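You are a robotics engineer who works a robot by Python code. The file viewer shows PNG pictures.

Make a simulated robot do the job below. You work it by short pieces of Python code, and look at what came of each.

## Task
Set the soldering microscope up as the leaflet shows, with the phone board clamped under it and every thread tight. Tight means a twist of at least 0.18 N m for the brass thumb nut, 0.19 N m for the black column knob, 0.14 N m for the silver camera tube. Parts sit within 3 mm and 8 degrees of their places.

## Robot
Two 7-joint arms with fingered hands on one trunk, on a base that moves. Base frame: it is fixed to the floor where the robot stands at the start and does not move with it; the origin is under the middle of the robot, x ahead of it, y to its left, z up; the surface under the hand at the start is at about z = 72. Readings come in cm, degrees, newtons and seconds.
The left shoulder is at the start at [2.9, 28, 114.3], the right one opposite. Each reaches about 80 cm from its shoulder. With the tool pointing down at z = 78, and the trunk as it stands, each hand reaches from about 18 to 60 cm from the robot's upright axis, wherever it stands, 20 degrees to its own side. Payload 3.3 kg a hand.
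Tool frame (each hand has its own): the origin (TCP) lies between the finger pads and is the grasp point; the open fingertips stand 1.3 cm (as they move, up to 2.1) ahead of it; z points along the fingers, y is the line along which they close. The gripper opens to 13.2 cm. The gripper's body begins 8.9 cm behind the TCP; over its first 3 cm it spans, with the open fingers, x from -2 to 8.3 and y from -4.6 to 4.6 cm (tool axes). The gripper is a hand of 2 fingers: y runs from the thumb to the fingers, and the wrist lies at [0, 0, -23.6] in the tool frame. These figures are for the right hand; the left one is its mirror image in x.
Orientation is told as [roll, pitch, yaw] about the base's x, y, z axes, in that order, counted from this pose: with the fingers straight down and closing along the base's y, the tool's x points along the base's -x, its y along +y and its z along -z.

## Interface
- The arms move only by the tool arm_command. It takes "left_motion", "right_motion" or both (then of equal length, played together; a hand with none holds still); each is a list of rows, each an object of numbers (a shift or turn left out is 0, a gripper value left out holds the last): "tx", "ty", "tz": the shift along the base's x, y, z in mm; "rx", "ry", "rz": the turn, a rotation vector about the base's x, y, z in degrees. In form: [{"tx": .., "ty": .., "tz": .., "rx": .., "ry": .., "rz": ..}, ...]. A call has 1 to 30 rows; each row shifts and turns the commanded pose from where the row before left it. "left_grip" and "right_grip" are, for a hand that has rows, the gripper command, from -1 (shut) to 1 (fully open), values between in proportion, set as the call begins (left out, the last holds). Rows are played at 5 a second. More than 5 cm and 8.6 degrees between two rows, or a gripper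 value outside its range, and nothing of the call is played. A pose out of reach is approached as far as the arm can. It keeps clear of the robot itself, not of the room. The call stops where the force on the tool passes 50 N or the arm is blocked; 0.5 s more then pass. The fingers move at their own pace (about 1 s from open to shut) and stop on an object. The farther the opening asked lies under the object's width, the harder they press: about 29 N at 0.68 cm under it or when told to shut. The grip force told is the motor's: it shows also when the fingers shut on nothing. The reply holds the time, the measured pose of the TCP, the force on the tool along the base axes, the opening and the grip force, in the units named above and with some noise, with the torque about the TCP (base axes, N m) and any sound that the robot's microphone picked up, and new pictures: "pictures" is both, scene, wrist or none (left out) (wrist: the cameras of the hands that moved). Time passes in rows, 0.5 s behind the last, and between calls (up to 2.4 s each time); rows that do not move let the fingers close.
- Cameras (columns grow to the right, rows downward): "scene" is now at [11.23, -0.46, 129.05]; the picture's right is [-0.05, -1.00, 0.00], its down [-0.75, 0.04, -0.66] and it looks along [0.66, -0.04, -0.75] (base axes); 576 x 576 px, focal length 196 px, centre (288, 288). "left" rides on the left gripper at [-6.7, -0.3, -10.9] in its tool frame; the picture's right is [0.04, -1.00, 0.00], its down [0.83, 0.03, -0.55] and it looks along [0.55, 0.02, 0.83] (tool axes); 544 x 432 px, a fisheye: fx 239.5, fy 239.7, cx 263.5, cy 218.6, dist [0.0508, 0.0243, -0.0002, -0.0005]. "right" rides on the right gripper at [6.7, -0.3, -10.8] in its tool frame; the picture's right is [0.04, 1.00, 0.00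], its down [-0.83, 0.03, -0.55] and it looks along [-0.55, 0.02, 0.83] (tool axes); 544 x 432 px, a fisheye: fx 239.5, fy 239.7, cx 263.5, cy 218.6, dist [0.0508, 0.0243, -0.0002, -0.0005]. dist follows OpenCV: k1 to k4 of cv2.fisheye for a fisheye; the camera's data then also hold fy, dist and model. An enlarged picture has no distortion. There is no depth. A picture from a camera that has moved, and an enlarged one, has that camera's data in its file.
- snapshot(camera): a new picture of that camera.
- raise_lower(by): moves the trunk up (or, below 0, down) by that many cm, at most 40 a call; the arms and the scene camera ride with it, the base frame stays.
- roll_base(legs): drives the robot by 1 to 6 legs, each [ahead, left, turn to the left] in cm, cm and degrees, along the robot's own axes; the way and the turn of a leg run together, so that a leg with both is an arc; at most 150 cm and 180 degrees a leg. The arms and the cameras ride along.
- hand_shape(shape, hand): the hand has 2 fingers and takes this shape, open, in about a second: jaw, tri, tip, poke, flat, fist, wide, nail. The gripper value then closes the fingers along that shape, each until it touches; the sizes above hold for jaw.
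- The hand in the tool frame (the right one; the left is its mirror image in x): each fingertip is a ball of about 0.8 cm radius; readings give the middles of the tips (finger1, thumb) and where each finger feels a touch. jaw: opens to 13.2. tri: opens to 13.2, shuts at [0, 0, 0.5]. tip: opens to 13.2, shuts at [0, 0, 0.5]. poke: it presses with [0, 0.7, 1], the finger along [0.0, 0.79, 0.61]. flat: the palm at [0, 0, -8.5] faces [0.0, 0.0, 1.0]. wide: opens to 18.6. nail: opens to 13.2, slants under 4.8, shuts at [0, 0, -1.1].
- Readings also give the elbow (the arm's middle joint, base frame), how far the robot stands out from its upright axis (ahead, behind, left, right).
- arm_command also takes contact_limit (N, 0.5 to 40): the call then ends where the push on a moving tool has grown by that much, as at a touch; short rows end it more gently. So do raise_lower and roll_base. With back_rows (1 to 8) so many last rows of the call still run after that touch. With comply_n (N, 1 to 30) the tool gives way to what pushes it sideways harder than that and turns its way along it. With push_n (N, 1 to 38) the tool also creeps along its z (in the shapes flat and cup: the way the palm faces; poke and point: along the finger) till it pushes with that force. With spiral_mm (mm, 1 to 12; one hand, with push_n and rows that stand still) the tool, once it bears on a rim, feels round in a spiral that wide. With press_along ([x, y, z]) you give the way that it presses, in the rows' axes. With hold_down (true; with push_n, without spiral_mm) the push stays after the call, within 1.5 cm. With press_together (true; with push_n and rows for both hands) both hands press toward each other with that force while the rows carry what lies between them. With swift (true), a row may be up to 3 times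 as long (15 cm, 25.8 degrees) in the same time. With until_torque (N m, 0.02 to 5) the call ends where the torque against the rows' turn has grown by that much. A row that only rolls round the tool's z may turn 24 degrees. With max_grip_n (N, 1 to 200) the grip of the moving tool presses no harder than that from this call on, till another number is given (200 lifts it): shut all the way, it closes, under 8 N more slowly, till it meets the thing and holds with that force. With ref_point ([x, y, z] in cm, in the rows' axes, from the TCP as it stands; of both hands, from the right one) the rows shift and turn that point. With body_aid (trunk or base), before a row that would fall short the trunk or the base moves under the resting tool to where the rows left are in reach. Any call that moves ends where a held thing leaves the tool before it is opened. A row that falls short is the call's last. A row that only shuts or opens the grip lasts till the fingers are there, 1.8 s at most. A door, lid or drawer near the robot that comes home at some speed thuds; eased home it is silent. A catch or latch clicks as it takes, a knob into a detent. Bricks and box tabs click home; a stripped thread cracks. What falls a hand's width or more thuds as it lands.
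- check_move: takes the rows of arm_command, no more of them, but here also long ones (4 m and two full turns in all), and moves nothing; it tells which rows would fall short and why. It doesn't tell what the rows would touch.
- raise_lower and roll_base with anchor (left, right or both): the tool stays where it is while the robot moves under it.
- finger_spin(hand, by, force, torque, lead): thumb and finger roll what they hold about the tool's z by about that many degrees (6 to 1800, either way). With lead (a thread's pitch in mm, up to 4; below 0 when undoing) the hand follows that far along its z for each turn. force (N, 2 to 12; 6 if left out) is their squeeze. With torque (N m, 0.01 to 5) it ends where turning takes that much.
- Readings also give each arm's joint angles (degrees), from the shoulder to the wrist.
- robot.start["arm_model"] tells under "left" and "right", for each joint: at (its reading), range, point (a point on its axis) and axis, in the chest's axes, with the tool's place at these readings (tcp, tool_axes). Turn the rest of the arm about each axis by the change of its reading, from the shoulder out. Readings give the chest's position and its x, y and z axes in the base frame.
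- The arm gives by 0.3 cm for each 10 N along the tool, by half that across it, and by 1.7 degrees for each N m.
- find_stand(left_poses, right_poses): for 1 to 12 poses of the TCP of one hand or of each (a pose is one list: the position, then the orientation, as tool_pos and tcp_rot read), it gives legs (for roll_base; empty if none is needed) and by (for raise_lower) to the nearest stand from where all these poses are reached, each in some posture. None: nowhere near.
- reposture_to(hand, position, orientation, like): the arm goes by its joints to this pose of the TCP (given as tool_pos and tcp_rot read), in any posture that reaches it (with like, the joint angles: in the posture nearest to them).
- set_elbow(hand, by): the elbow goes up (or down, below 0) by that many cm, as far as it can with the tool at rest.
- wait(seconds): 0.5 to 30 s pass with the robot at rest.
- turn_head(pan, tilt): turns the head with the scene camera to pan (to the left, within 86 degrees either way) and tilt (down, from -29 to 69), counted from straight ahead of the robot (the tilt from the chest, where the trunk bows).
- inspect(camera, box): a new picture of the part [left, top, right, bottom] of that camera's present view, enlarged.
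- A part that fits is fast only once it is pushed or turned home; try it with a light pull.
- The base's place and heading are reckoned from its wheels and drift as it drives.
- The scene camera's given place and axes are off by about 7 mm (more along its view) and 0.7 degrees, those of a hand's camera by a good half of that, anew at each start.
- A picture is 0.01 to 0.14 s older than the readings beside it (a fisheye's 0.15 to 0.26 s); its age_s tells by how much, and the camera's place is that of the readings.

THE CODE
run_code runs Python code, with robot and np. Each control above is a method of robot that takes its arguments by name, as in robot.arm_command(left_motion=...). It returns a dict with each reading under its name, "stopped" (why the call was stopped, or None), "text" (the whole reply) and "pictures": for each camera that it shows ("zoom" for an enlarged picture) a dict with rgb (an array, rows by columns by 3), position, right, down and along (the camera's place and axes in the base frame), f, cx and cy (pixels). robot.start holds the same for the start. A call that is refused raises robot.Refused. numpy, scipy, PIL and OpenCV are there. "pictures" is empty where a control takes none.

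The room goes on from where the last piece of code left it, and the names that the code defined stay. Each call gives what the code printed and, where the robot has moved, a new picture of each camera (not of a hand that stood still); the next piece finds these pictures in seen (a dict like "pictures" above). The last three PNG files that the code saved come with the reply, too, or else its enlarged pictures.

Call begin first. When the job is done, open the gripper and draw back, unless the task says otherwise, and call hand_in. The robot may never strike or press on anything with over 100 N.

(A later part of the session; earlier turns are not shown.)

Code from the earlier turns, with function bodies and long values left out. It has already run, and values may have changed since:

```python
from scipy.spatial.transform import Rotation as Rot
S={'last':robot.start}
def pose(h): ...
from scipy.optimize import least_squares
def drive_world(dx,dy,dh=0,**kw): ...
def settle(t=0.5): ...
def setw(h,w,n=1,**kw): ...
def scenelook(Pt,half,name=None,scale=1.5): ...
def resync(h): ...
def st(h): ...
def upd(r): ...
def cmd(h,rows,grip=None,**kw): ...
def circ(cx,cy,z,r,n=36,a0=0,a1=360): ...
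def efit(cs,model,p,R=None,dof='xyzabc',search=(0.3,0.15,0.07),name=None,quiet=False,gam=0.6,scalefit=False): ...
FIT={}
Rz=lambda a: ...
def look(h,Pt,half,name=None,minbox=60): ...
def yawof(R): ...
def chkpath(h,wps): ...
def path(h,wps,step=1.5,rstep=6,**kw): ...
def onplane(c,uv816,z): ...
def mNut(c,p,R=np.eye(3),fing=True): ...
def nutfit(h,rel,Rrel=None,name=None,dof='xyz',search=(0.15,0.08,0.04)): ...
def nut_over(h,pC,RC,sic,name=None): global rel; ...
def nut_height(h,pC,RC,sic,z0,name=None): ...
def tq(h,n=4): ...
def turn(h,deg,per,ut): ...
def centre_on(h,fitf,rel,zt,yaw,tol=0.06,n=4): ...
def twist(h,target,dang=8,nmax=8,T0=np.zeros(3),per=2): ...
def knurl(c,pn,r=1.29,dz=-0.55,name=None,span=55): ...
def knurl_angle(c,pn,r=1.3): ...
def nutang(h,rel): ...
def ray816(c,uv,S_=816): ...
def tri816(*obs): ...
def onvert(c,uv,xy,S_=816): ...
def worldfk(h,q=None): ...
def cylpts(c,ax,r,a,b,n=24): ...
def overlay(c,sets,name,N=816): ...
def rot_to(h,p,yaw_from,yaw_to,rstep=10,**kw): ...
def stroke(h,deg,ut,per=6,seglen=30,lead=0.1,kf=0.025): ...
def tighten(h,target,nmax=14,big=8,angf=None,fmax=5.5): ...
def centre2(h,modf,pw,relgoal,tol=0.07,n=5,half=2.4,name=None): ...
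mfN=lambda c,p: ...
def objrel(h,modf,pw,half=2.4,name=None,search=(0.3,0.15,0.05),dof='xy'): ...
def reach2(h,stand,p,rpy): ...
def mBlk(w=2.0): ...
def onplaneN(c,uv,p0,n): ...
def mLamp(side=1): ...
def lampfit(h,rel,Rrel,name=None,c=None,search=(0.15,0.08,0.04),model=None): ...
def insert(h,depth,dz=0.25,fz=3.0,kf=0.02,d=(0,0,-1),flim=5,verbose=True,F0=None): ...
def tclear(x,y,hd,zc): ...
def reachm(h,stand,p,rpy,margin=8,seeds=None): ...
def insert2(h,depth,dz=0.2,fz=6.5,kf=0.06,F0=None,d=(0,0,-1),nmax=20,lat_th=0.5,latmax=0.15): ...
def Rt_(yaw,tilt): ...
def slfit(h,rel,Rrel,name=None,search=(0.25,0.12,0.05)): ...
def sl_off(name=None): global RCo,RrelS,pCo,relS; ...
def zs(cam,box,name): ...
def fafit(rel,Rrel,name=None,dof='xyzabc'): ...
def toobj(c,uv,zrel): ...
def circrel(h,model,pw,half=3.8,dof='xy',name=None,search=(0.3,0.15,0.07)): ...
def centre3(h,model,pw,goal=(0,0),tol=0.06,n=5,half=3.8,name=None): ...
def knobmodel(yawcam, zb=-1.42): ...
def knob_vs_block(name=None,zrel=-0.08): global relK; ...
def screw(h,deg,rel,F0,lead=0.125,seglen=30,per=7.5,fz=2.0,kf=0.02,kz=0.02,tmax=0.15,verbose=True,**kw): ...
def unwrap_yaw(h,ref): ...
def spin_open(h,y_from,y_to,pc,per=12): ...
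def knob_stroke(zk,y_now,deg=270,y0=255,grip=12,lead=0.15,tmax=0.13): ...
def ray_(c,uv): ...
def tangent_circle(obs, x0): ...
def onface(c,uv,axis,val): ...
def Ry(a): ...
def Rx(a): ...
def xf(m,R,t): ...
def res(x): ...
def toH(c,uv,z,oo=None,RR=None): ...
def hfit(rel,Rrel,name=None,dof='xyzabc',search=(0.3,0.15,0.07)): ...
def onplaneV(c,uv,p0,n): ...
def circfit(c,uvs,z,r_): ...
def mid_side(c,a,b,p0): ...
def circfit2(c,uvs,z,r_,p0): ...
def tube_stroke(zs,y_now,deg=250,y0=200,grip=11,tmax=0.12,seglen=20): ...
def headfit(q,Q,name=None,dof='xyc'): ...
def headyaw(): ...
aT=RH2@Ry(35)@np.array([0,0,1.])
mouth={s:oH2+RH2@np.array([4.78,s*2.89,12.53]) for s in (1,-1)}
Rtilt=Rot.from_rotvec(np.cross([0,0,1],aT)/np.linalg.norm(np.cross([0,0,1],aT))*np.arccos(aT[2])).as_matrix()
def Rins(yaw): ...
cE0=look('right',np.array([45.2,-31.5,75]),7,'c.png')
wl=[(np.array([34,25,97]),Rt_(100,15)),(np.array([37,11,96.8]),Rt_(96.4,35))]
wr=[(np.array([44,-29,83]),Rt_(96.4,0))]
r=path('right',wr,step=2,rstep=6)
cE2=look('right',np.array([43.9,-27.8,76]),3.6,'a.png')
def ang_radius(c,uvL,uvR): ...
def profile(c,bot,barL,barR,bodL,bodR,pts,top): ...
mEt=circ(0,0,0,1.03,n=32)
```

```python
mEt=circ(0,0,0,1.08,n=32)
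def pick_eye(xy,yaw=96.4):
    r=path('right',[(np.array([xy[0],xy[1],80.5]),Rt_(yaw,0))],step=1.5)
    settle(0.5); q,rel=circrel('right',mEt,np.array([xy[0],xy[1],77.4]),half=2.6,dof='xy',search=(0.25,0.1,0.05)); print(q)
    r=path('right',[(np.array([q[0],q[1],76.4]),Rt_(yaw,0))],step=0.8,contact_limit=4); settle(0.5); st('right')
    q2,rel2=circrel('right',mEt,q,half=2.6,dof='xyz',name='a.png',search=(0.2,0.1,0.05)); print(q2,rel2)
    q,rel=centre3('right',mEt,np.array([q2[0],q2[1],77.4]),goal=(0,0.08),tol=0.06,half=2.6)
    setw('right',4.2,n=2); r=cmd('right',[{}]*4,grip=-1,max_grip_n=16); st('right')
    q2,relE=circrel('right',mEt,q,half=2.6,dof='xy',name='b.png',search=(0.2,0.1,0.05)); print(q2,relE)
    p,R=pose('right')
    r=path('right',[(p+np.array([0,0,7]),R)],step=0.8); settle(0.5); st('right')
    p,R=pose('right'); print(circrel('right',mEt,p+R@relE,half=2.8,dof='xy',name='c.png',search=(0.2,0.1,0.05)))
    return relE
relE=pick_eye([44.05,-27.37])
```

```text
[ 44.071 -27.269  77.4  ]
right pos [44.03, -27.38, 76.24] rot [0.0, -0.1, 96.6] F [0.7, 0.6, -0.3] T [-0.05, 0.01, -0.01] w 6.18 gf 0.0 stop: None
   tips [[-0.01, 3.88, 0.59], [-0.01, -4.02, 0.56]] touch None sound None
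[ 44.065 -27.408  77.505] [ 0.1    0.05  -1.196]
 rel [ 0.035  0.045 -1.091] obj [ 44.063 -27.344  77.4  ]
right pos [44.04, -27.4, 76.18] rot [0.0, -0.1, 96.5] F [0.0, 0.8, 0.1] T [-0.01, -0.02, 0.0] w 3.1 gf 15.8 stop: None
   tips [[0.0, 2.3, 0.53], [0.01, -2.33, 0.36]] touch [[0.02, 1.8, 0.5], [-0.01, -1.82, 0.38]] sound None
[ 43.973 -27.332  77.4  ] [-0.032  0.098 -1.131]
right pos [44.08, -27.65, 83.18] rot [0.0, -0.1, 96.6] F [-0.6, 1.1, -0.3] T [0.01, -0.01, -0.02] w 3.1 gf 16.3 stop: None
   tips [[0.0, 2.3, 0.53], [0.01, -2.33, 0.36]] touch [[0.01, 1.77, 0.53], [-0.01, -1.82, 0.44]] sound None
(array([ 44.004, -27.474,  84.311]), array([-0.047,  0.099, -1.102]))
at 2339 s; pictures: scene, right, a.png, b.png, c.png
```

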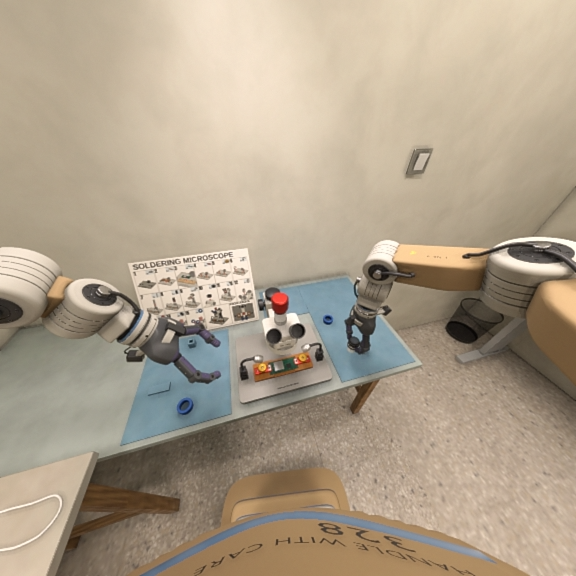

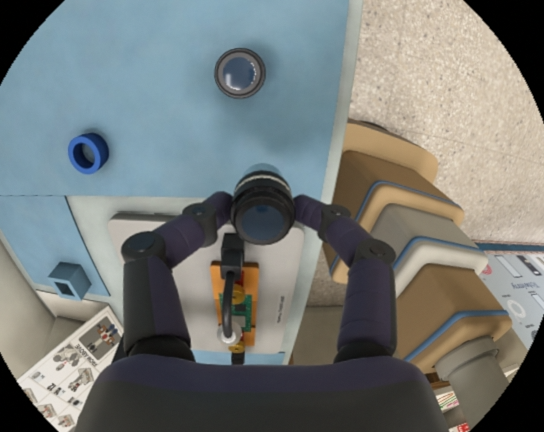

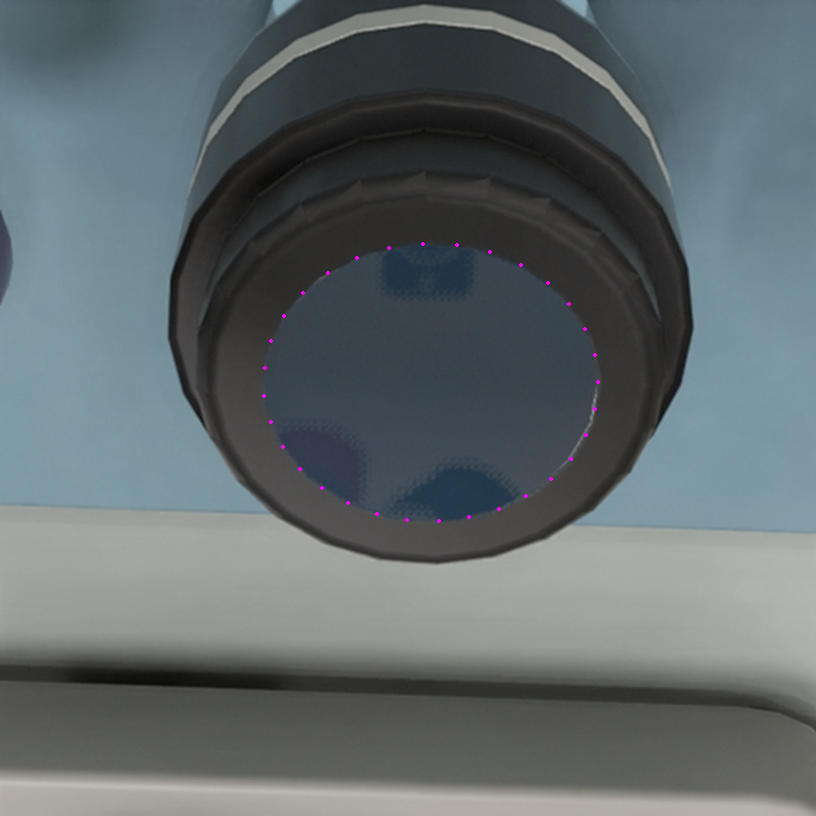

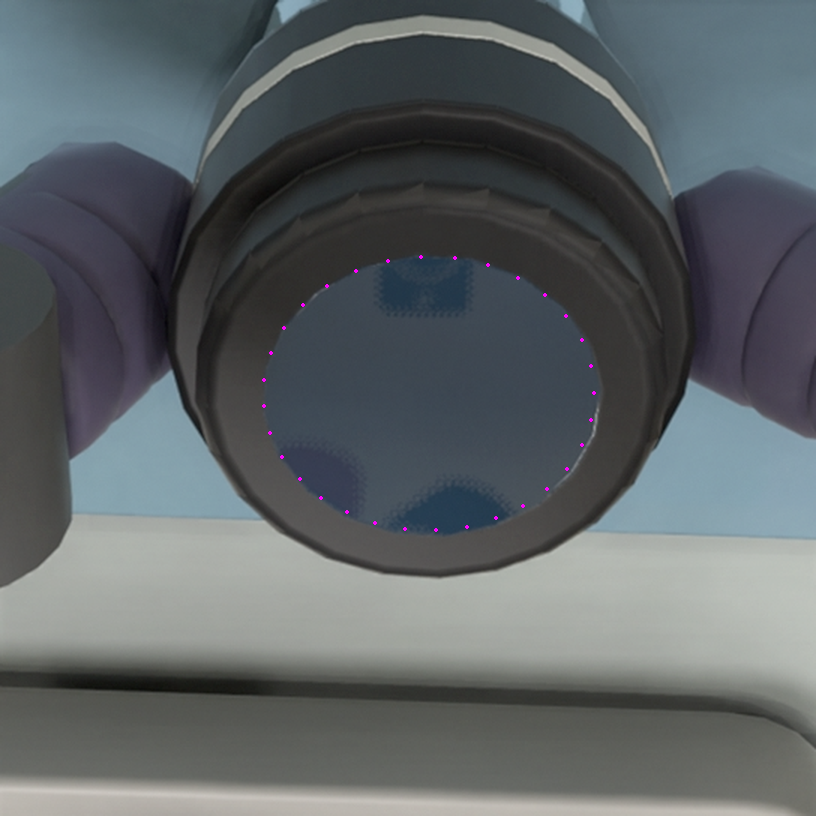

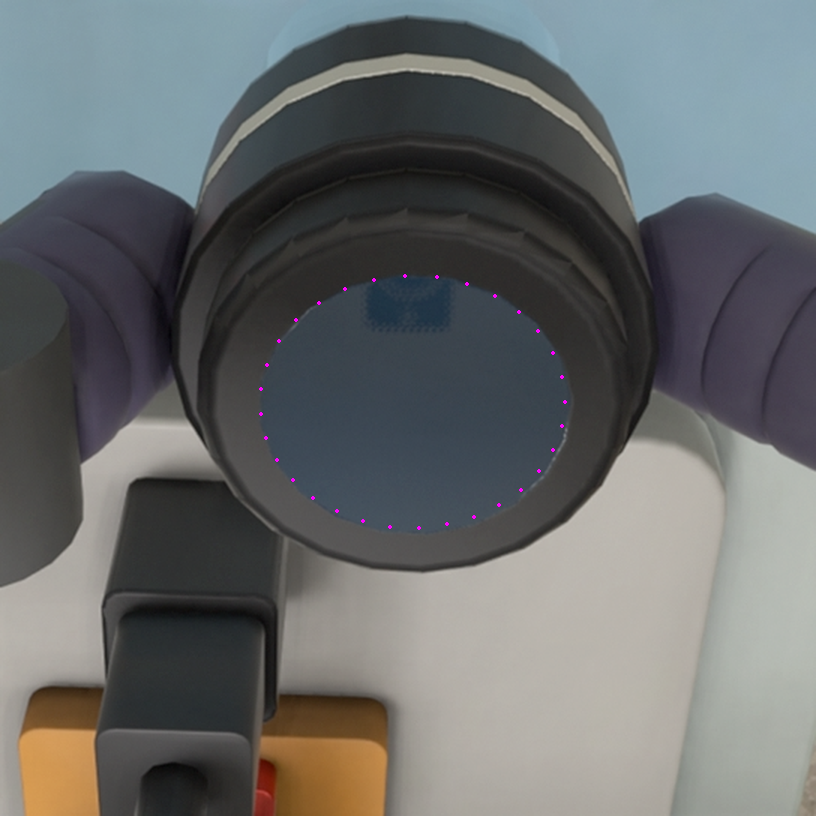

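```python
relE=np.array([0.02,0.1,-1.25]); LB_=3.78
Ri=Rins(96.4)
Rhalf=Rot.from_rotvec(Rot.from_matrix(Rtilt).as_rotvec()*0.5).as_matrix()@Rt_(96.4,0)
def hover(s,gap,L=LB_): return mouth[s]+aT*(L+gap)
wr=[(np.array([43,-26,92]),Rt_(96.4,0)),(np.array([41,-20,101]),Rhalf),(hover(1,2.5)+np.array([0.6,-5,0]),Ri),(hover(-1,2.5),Ri),(hover(-1,2.0),Ri)]
print(chkpath('right',wr+[(hover(-1,-2.2),Ri)]))
r=path('right',wr,step=1.3,rstep=5,contact_limit=6); settle(0.6); st('right'); print(S['last']['right_joint angles'])
cO=look('right',mouth[-1]+aT*1.5,4.5,'a.png')
cL=look('left',mouth[-1]+aT*1.5,5,'b.png')
scenelook(mouth[-1]+aT*1.5,7,'c.png')
```

```text
(8, 'every row is in reach\nright fingertips at the last pose, as now bent (base frame): [[36.7, -2.5, 98.4], [40.3, -2.1, 101.2]]')
right pos [35.72, -2.78, 103.67] rot [-36.2, 0.0, 96.2] F [-0.5, -0.5, -0.4] T [-0.02, 0.01, -0.03] w 3.1 gf 16.0 stop: None
   tips [[0.0, 2.3, 0.53], [0.01, -2.33, 0.36]] touch [[-0.01, 1.85, 0.47], [0.05, -1.71, 0.38]] sound None
[135.9, -11.8, -103.5, 120.3, -68.2, -4.1, 33.0]
at 2357 s; pictures: scene, right, a.png, b.png, c.png
```

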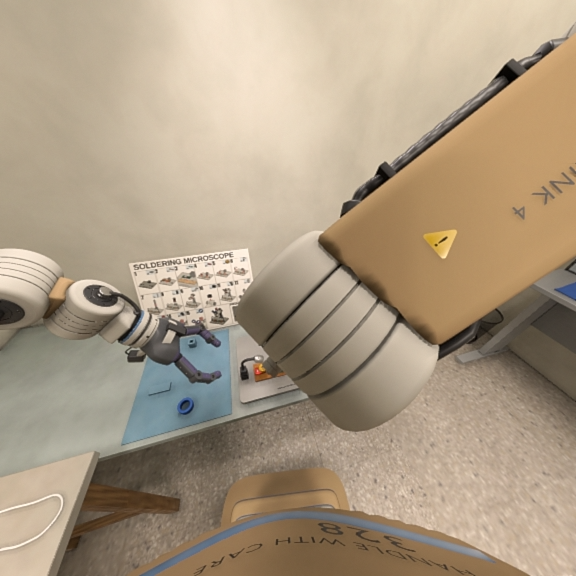

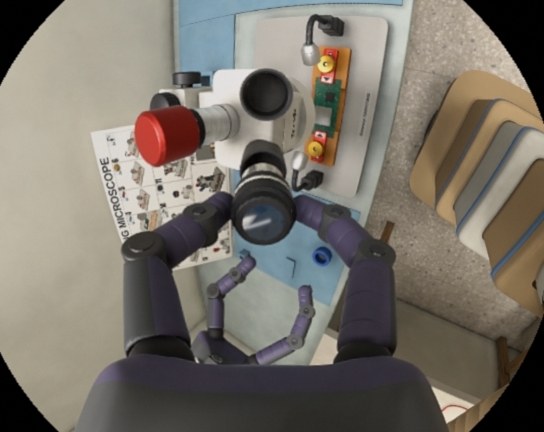

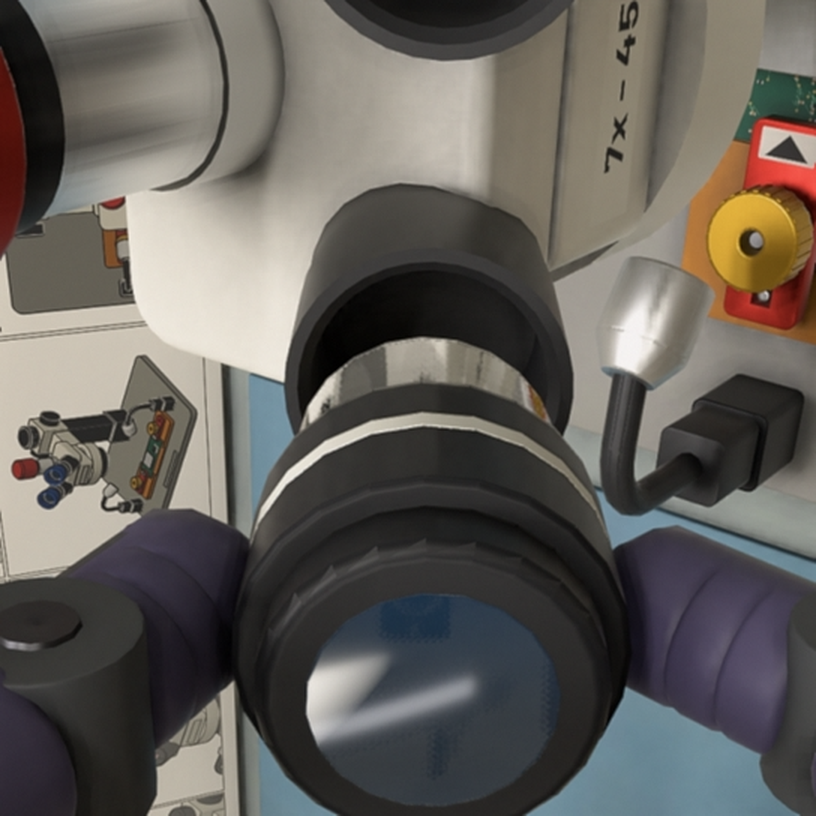

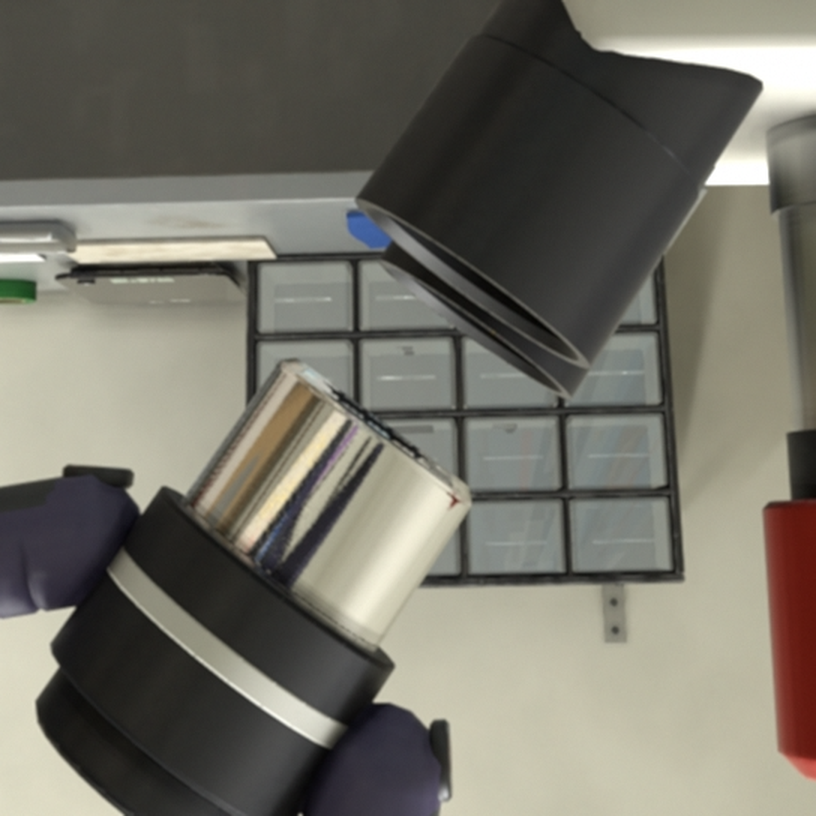

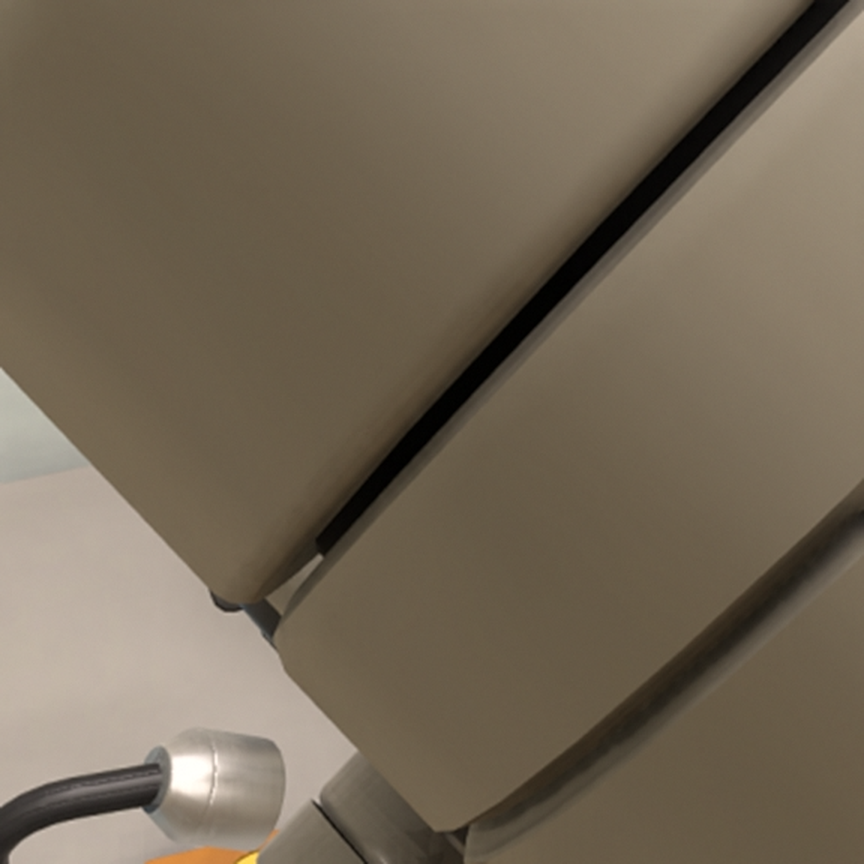

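```python
YT=Rz(6.4)@np.array([0,1.,0]); NT=np.cross(YT,aT); BT=np.c_[NT,YT,aT]; print(BT)
def side(c,a,b,p0):
    A_=BT.T@(onplaneV(c,a,p0,YT)-p0); B_=BT.T@(onplaneV(c,b,p0,YT)-p0); return ((A_+B_)/2).round(3),round(abs((A_-B_)[0]),3)
m0=mouth[-1]
for nm,a,b in [('tube base',(480,34),(703,189)),('tube mouth',(356,199),(587,368)),('barrel tip',(277,367),(471,507)),('barrel root',(187,497),(380,645)),('body low',(162,488),(396,664)),('body top',(51,645),(300,812))]:
    print(nm,side(cL,a,b,m0))
def circT(c,uvs,p0,aoff,r_):
    Pp=np.array([(BT.T@(onplaneV(c,uv,p0+aT*aoff,aT)-p0))[:2] for uv in uvs])
    s=least_squares(lambda x:np.linalg.norm(Pp-x,axis=1)-r_,[0,0]); return s.x.round(3),s.fun.round(2)
print('mouth',circT(cO,[(286,375),(305,312),(360,262),(430,250),(500,268),(555,325),(572,385)],m0,0,1.85))
print('barrel',circT(cO,[(305,420),(330,378),(380,347),(425,337),(470,345),(520,378),(549,415)],m0,2.15,1.5))
Rfit=np.c_[NT,YT,aT]
for s in (1,-1):
    c=look('right',mouth[s],3)
    mm=circ(0,0,0,1.85,n=40) if s==1 else circ(0,0,0,1.85,n=24,a0=185,a1=355)
    q,Q,*_=efit([c],mm,mouth[s],Rfit,dof='xyz',name='a.png' if s==1 else 'b.png',search=(0.3,0.15,0.07)); print(s,BT.T@(q-mouth[s]))
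p,R=pose('right'); print('tcp',BT.T@(p-m0))
```

```text
[[ 0.804 -0.111 -0.584]
 [ 0.09   0.994 -0.066]
 [ 0.588  0.     0.809]]
tube base (array([-0.028, -0.   , -2.779]), np.float64(3.584))
tube mouth (array([-0.084,  0.   , -0.016]), np.float64(3.664))
barrel tip (array([-0.019,  0.   ,  2.246]), np.float64(2.981))
barrel root (array([-0.029, -0.   ,  4.163]), np.float64(2.96))
body low (array([-0.05 ,  0.   ,  4.241]), np.float64(3.563))
body top (array([-0.064, -0.   ,  6.324]), np.float64(3.564))
mouth (array([-0.159,  0.133]), array([-0.06, -0.  ,  0.03, -0.  ,  0.  , -0.03, -0.02]))
barrel (array([-0.149,  0.108]), array([-0.03,  0.  ,  0.  ,  0.02,  0.01, -0.03, -0.01]))
fit [39.824 -8.097 98.677] rpy [  0.  -36.    6.4] sc 1.000 inl 40/40 med 0.001
1 [-0.186  0.149 -0.291]
fit [39.072 -2.181 98.801] rpy [  0.  -36.    6.4] sc 1.000 inl 12/24 med 0.011
-1 [-0.184  0.332 -0.139]
tcp [-0.071  0.11   5.797]
at 2357 s; pictures: a.png, b.png
```

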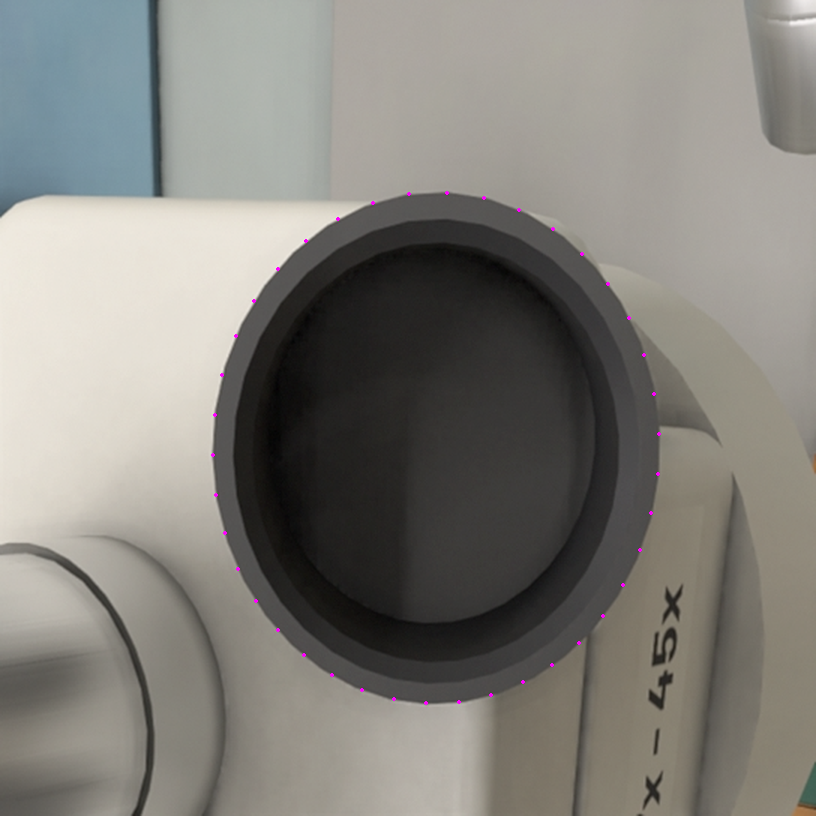

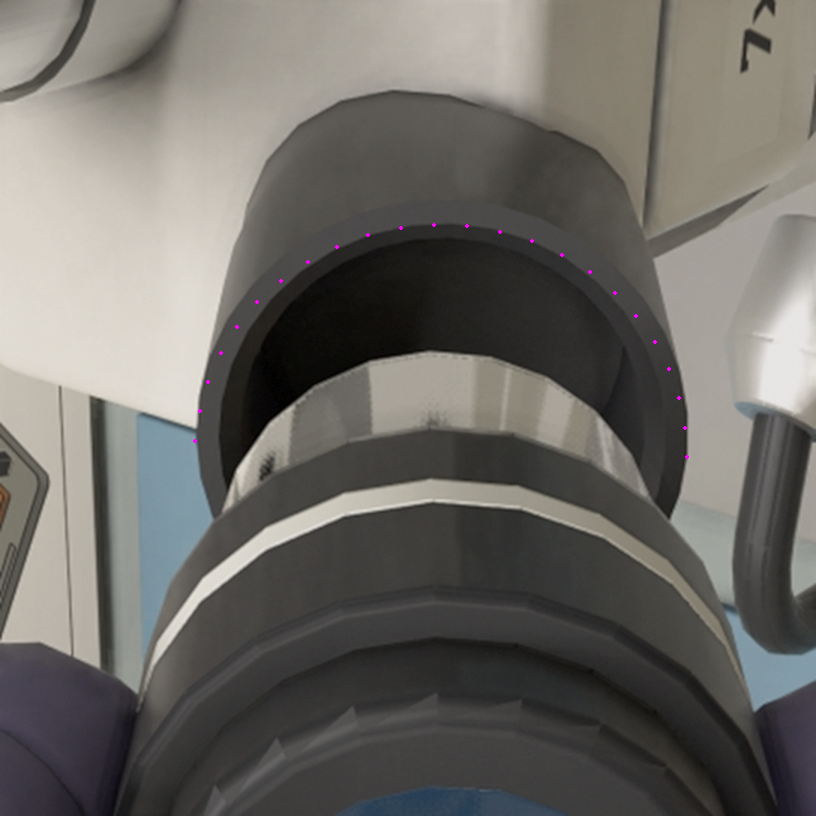

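```python
d=-aT*1.6+NT*(-0.02)+YT*0.03
cmd('right',[{'tx':d[0]*2.5,'ty':d[1]*2.5,'tz':d[2]*2.5}]*4+[{},{}],contact_limit=3); p,R=pose('right'); print('tcp',BT.T@(p-m0))
cL=look('left',m0+aT*0.5,3.5,'b.png')
T0,F0=tq('right',4); print(T0,F0)
insert2('right',3.0,dz=0.2,fz=4,F0=F0,d=tuple(-aT),nmax=24); st('right'); p,R=pose('right'); print('tcp',BT.T@(p-m0))
cL=look('left',m0+aT*0.5,4,'c.png')
cO=look('right',m0+aT*1,4,'a.png')
```

```text
tcp [-0.248  0.271  4.171]
[-0.017 -0.01   0.003] [-0.175 -0.15  -0.85 ]
  s 0.00 ax -0.1 lat [ 0.2 -0.1  0.1] p [ 36.52  -2.53 102.26]
  s 0.30 ax -0.4 lat [0.3 0.5 0.2] p [ 36.79  -2.67 102.07]
  s 0.46 ax -0.3 lat [0.6 0.5 0.5] p [ 36.88  -2.68 101.94]
  s 0.73 ax 0.4 lat [-0.2  0.2 -0.1] p [ 36.99  -2.62 101.69]
  s 0.96 ax 0.2 lat [-0.8  0.8 -0.5] p [ 37.24  -2.65 101.58]
  s 1.28 ax 0.4 lat [-0.7  0.4 -0.5] p [ 37.41  -2.52 101.32]
  s 1.37 ax 0.1 lat [ 0.2 -0.1  0.2] p [ 37.42  -2.54 101.21]
  s 1.54 ax 0.4 lat [-0.6 -0.4 -0.4] p [ 37.53  -2.39 101.1 ]
  s 1.67 ax -0.2 lat [-0.3 -0.3 -0.3] p [ 37.55  -2.52 100.94]
  s 1.80 ax -0.3 lat [0.4 0.3 0.3] p [ 37.68  -2.49 100.87]
  s 2.12 ax -0.2 lat [-0.2  0.2 -0.1] p [ 37.91  -2.43 100.65]
  s 2.32 ax 0.5 lat [ 0.  -0.2 -0. ] p [ 38.    -2.37 100.48]
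  s 2.40 ax 0.3 lat [-0.1 -0.3 -0.1] p [ 38.12  -2.34 100.46]
  s 2.65 ax 1.3 lat [-0.7 -1.3 -0.6] p [ 38.19  -2.35 100.2 ]
  s 2.78 ax 4.6 lat [ 0.3 -0.2  0.2] p [ 38.22  -2.35 100.06]
right pos [38.22, -2.35, 100.06] rot [-36.2, 0.0, 96.2] F [-2.7, -0.8, 2.7] T [0.01, -0.01, -0.01] w 3.18 gf 16.5 stop: None
   tips [[0.0, 2.3, 0.53], [0.01, -2.33, 0.36]] touch [[0.04, 1.78, 0.46], [0.07, -1.71, 0.39]] sound None
tcp [-0.145  0.259  1.388]
at 2387 s; pictures: scene, right, b.png, c.png, a.png
```

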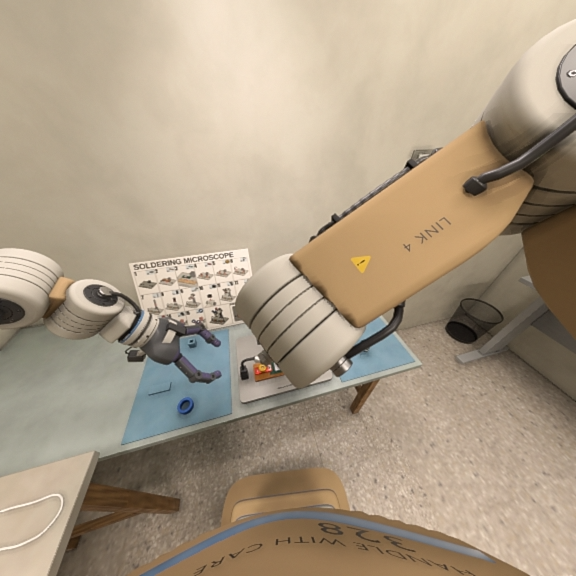

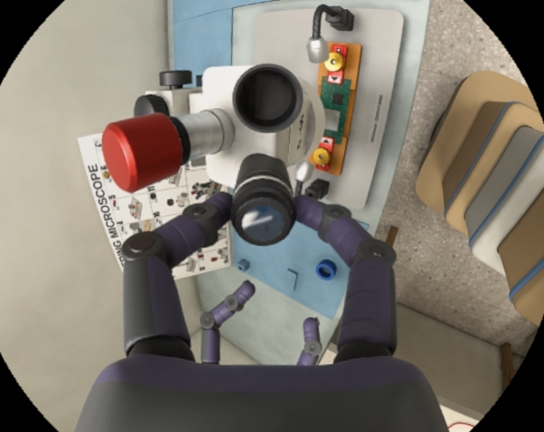

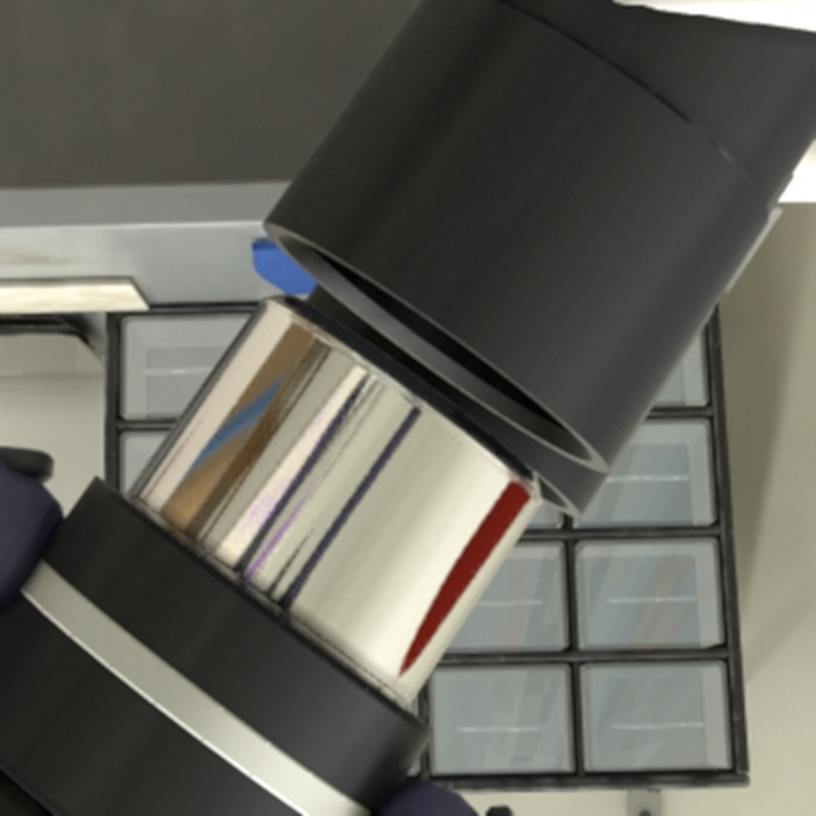

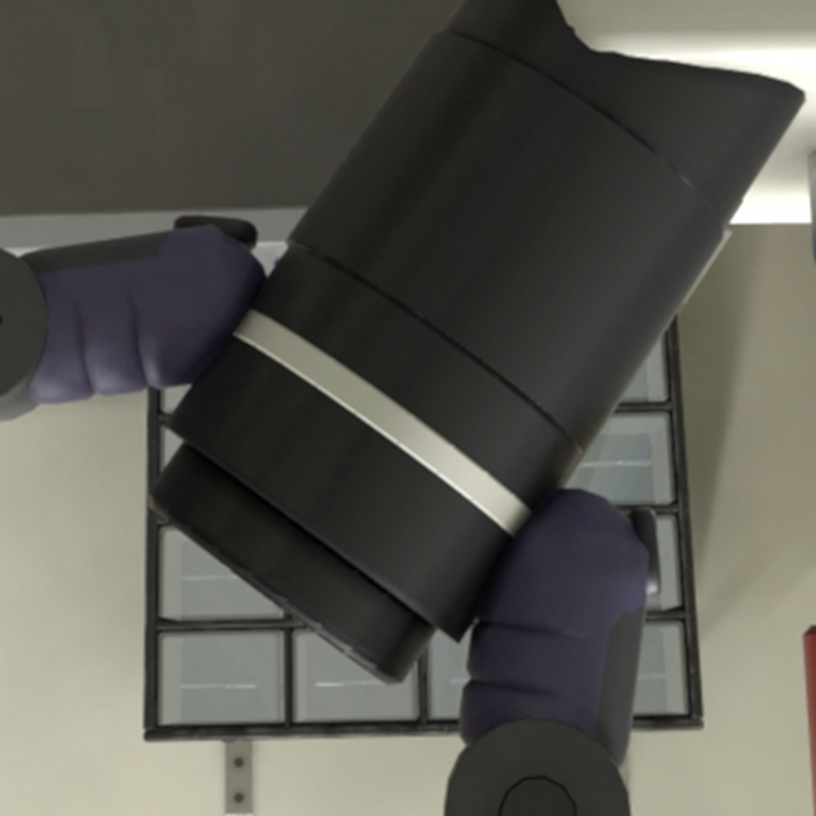

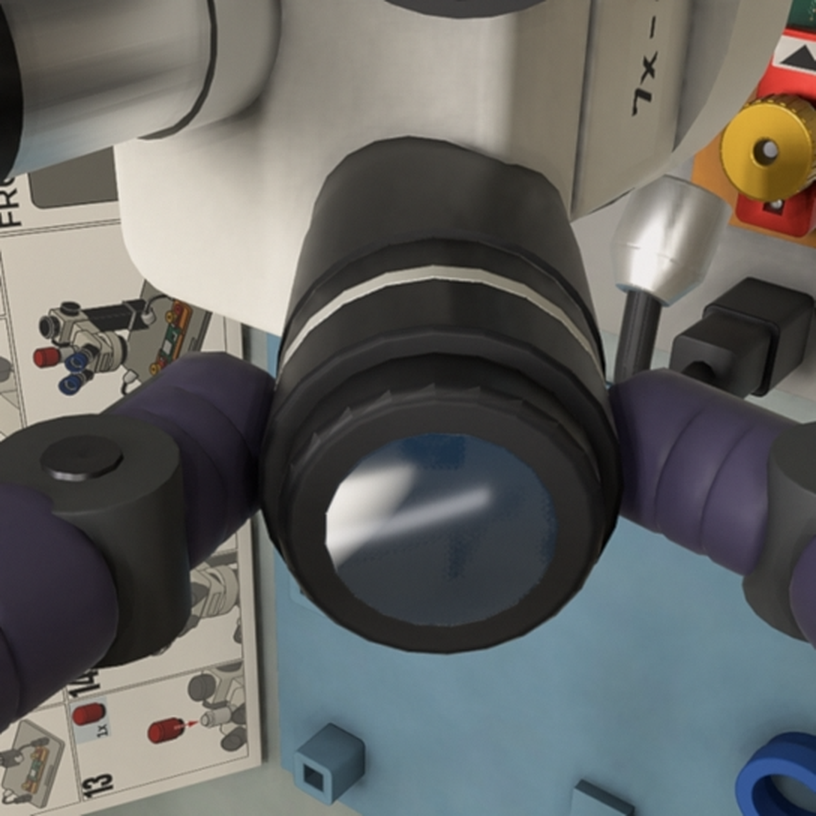

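```python
def axstep(h,s_,**kw):
    d=-aT*s_; r=cmd(h,[{'tx':d[0]*10,'ty':d[1]*10,'tz':d[2]*10},{}],**kw); T,F=tq(h,2); return (BT.T@(F-F0)).round(1), (BT.T@(pose(h)[0]-m0)).round(2)
for i in range(3):
    f,pp=axstep('right',0.08); print(f,pp)
    if f[2]>7.5: break
cL=look('left',m0+aT*0.5,3,'c.png')
print(axstep('right',-0.2))
setw('right',5.4,n=3); st('right')
p,R=pose('right')
r=path('right',[(p+aT*6,R)],step=0.8,contact_limit=4); settle(0.5)
cL=look('left',m0+aT*0.5,4,'b.png')
for s in (1,):
    c=look('right',mouth[s],3)
    q,Q,*_=efit([c],circ(0,0,0,1.85,n=40),mouth[s],Rfit,dof='xyz',search=(0.3,0.15,0.07)); print(s,BT.T@(q-mouth[s]))
c=look('right',m0+aT*2.8,3)
q,Q,*_=efit([c],mEt,m0+BT@np.array([-0.17,0.2,2.7]),Rfit,dof='xyz',search=(0.3,0.15,0.07),name='a.png'); print('lens',BT.T@(q-m0))
```

```text
[0.6 0.1 7.3] [-0.17  0.27  1.36]
[ 1.  -0.2  8.3] [-0.17  0.27  1.36]
(array([0.5, 0.7, 5.1]), array([-0.16,  0.22,  1.37]))
right pos [38.23, -2.36, 100.04] rot [-36.2, 0.0, 96.2] F [0.0, -0.3, -0.8] T [-0.01, -0.03, -0.01] w 5.47 gf 0.1 stop: None
   tips [[0.01, 3.48, 0.49], [-0.05, -3.51, 0.41]] touch None sound None
fit [39.738 -8.192 98.694] rpy [  0.  -36.    6.4] sc 1.000 inl 40/40 med 0.002
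1 [-0.253  0.064 -0.22 ]
fit [ 37.307  -2.675 101.166] rpy [  0.  -36.    6.4] sc 1.000 inl 32/32 med 0.004
lens [-0.258  0.038  2.838]
at 2397 s; pictures: scene, right, c.png, b.png, a.png
```

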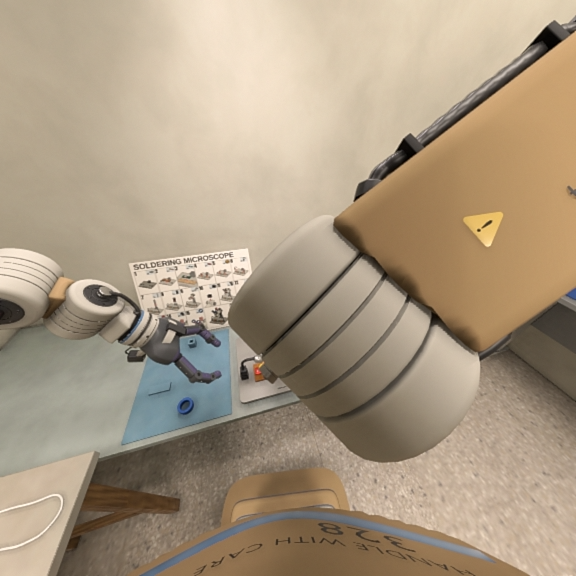

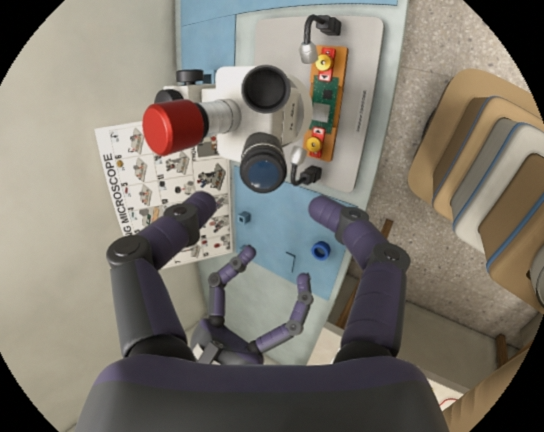

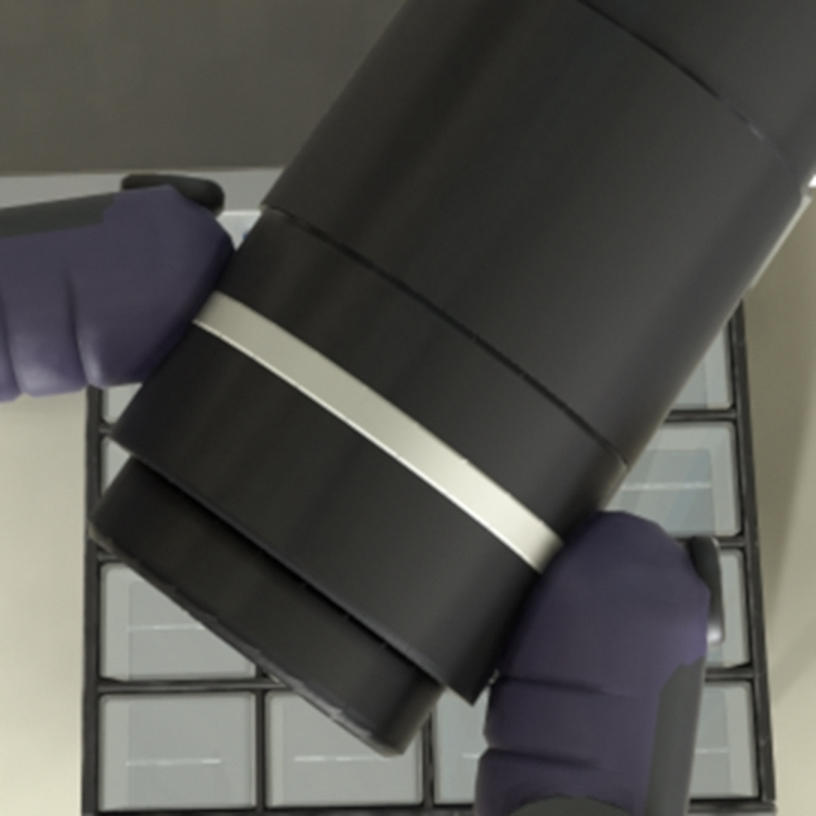

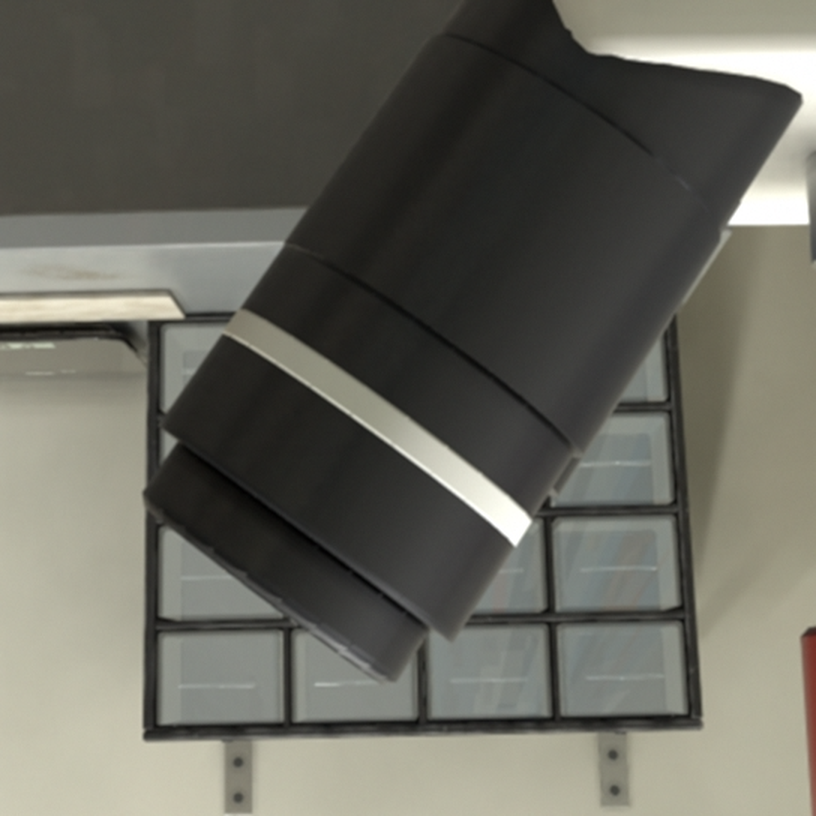

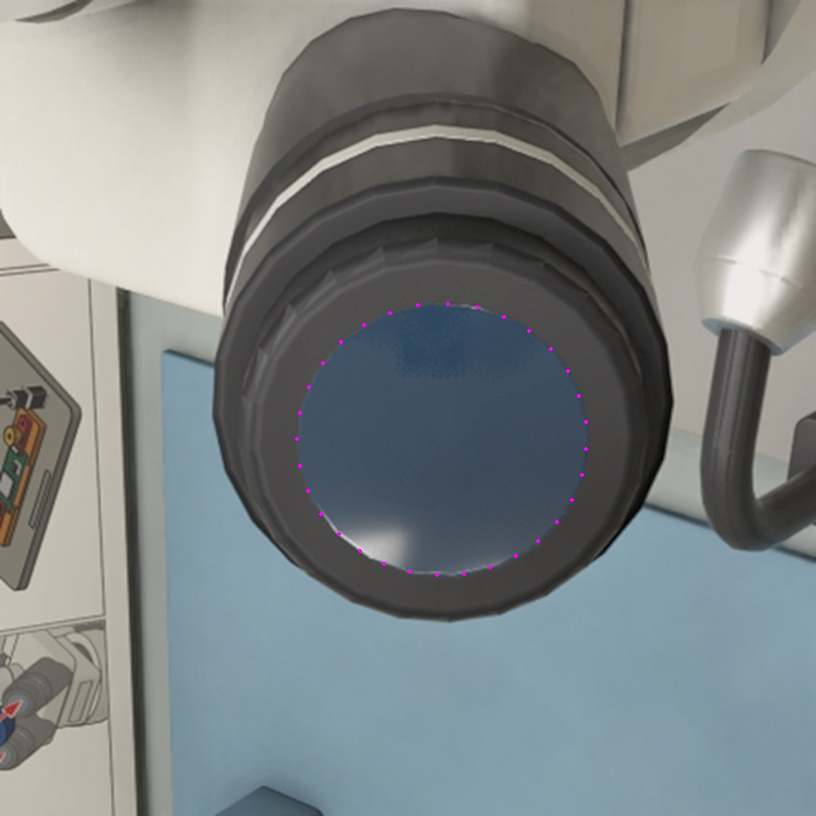

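```python
setw('right',6.0,n=1)
wr=[(hover(1,3)+np.array([0.6,-5,0]),Ri),(np.array([41,-20,101]),Rhalf),(np.array([44,-28,91]),Rt_(96.4,0)),(np.array([46.7,-34.4,83]),Rt_(96.4,0))]
print(chkpath('right',wr+[(np.array([46.7,-34.4,76.3]),Rt_(96.4,0))]))
r=path('right',wr,step=1.8,rstep=6,contact_limit=8)
relE2=pick_eye([46.75,-34.45])
```

```text
(8, 'every row is in reach\nright fingertips at the last pose, as now bent (base frame): [[42.9, -35.0, 75.8], [50.4, -34.1, 75.9]]')
[ 46.796 -34.47   77.4  ]
right pos [46.79, -34.4, 76.62] rot [0.0, 0.0, 96.3] F [-0.2, -0.1, -0.1] T [0.0, -0.04, -0.02] w 5.97 gf 0.0 stop: None
   tips [[0.01, 3.83, 0.5], [0.05, -3.75, 0.4]] touch None sound None
[ 46.725 -34.483  77.495] [ 0.042  0.13  -0.934]
 rel [-0.021  0.131 -0.839] obj [ 46.717 -34.42   77.4  ]
right pos [46.88, -34.32, 76.46] rot [0.0, 0.0, 96.3] F [0.1, -0.3, -0.4] T [0.0, 0.01, -0.04] w 3.04 gf 16.4 stop: None
   tips [[-0.04, 2.4, 0.52], [0.03, -2.3, 0.35]] touch [[0.05, 1.86, 0.46], [0.1, -1.68, 0.39]] sound None
[ 46.672 -34.447  77.4  ] [ 0.019  0.201 -0.884]
right pos [46.94, -34.23, 83.5] rot [0.0, 0.0, 96.3] F [-0.7, 0.7, -0.2] T [0.04, -0.02, 0.03] w 3.04 gf 16.2 stop: None
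   tips [[-0.04, 2.4, 0.52], [0.03, -2.3, 0.35]] touch [[0.11, 1.86, 0.51], [0.13, -1.7, 0.4]] sound None
(array([ 46.785, -34.34 ,  84.384]), array([ 0.056,  0.2  , -0.929]))
at 2426 s; pictures: scene, right, a.png, b.png, c.png
```

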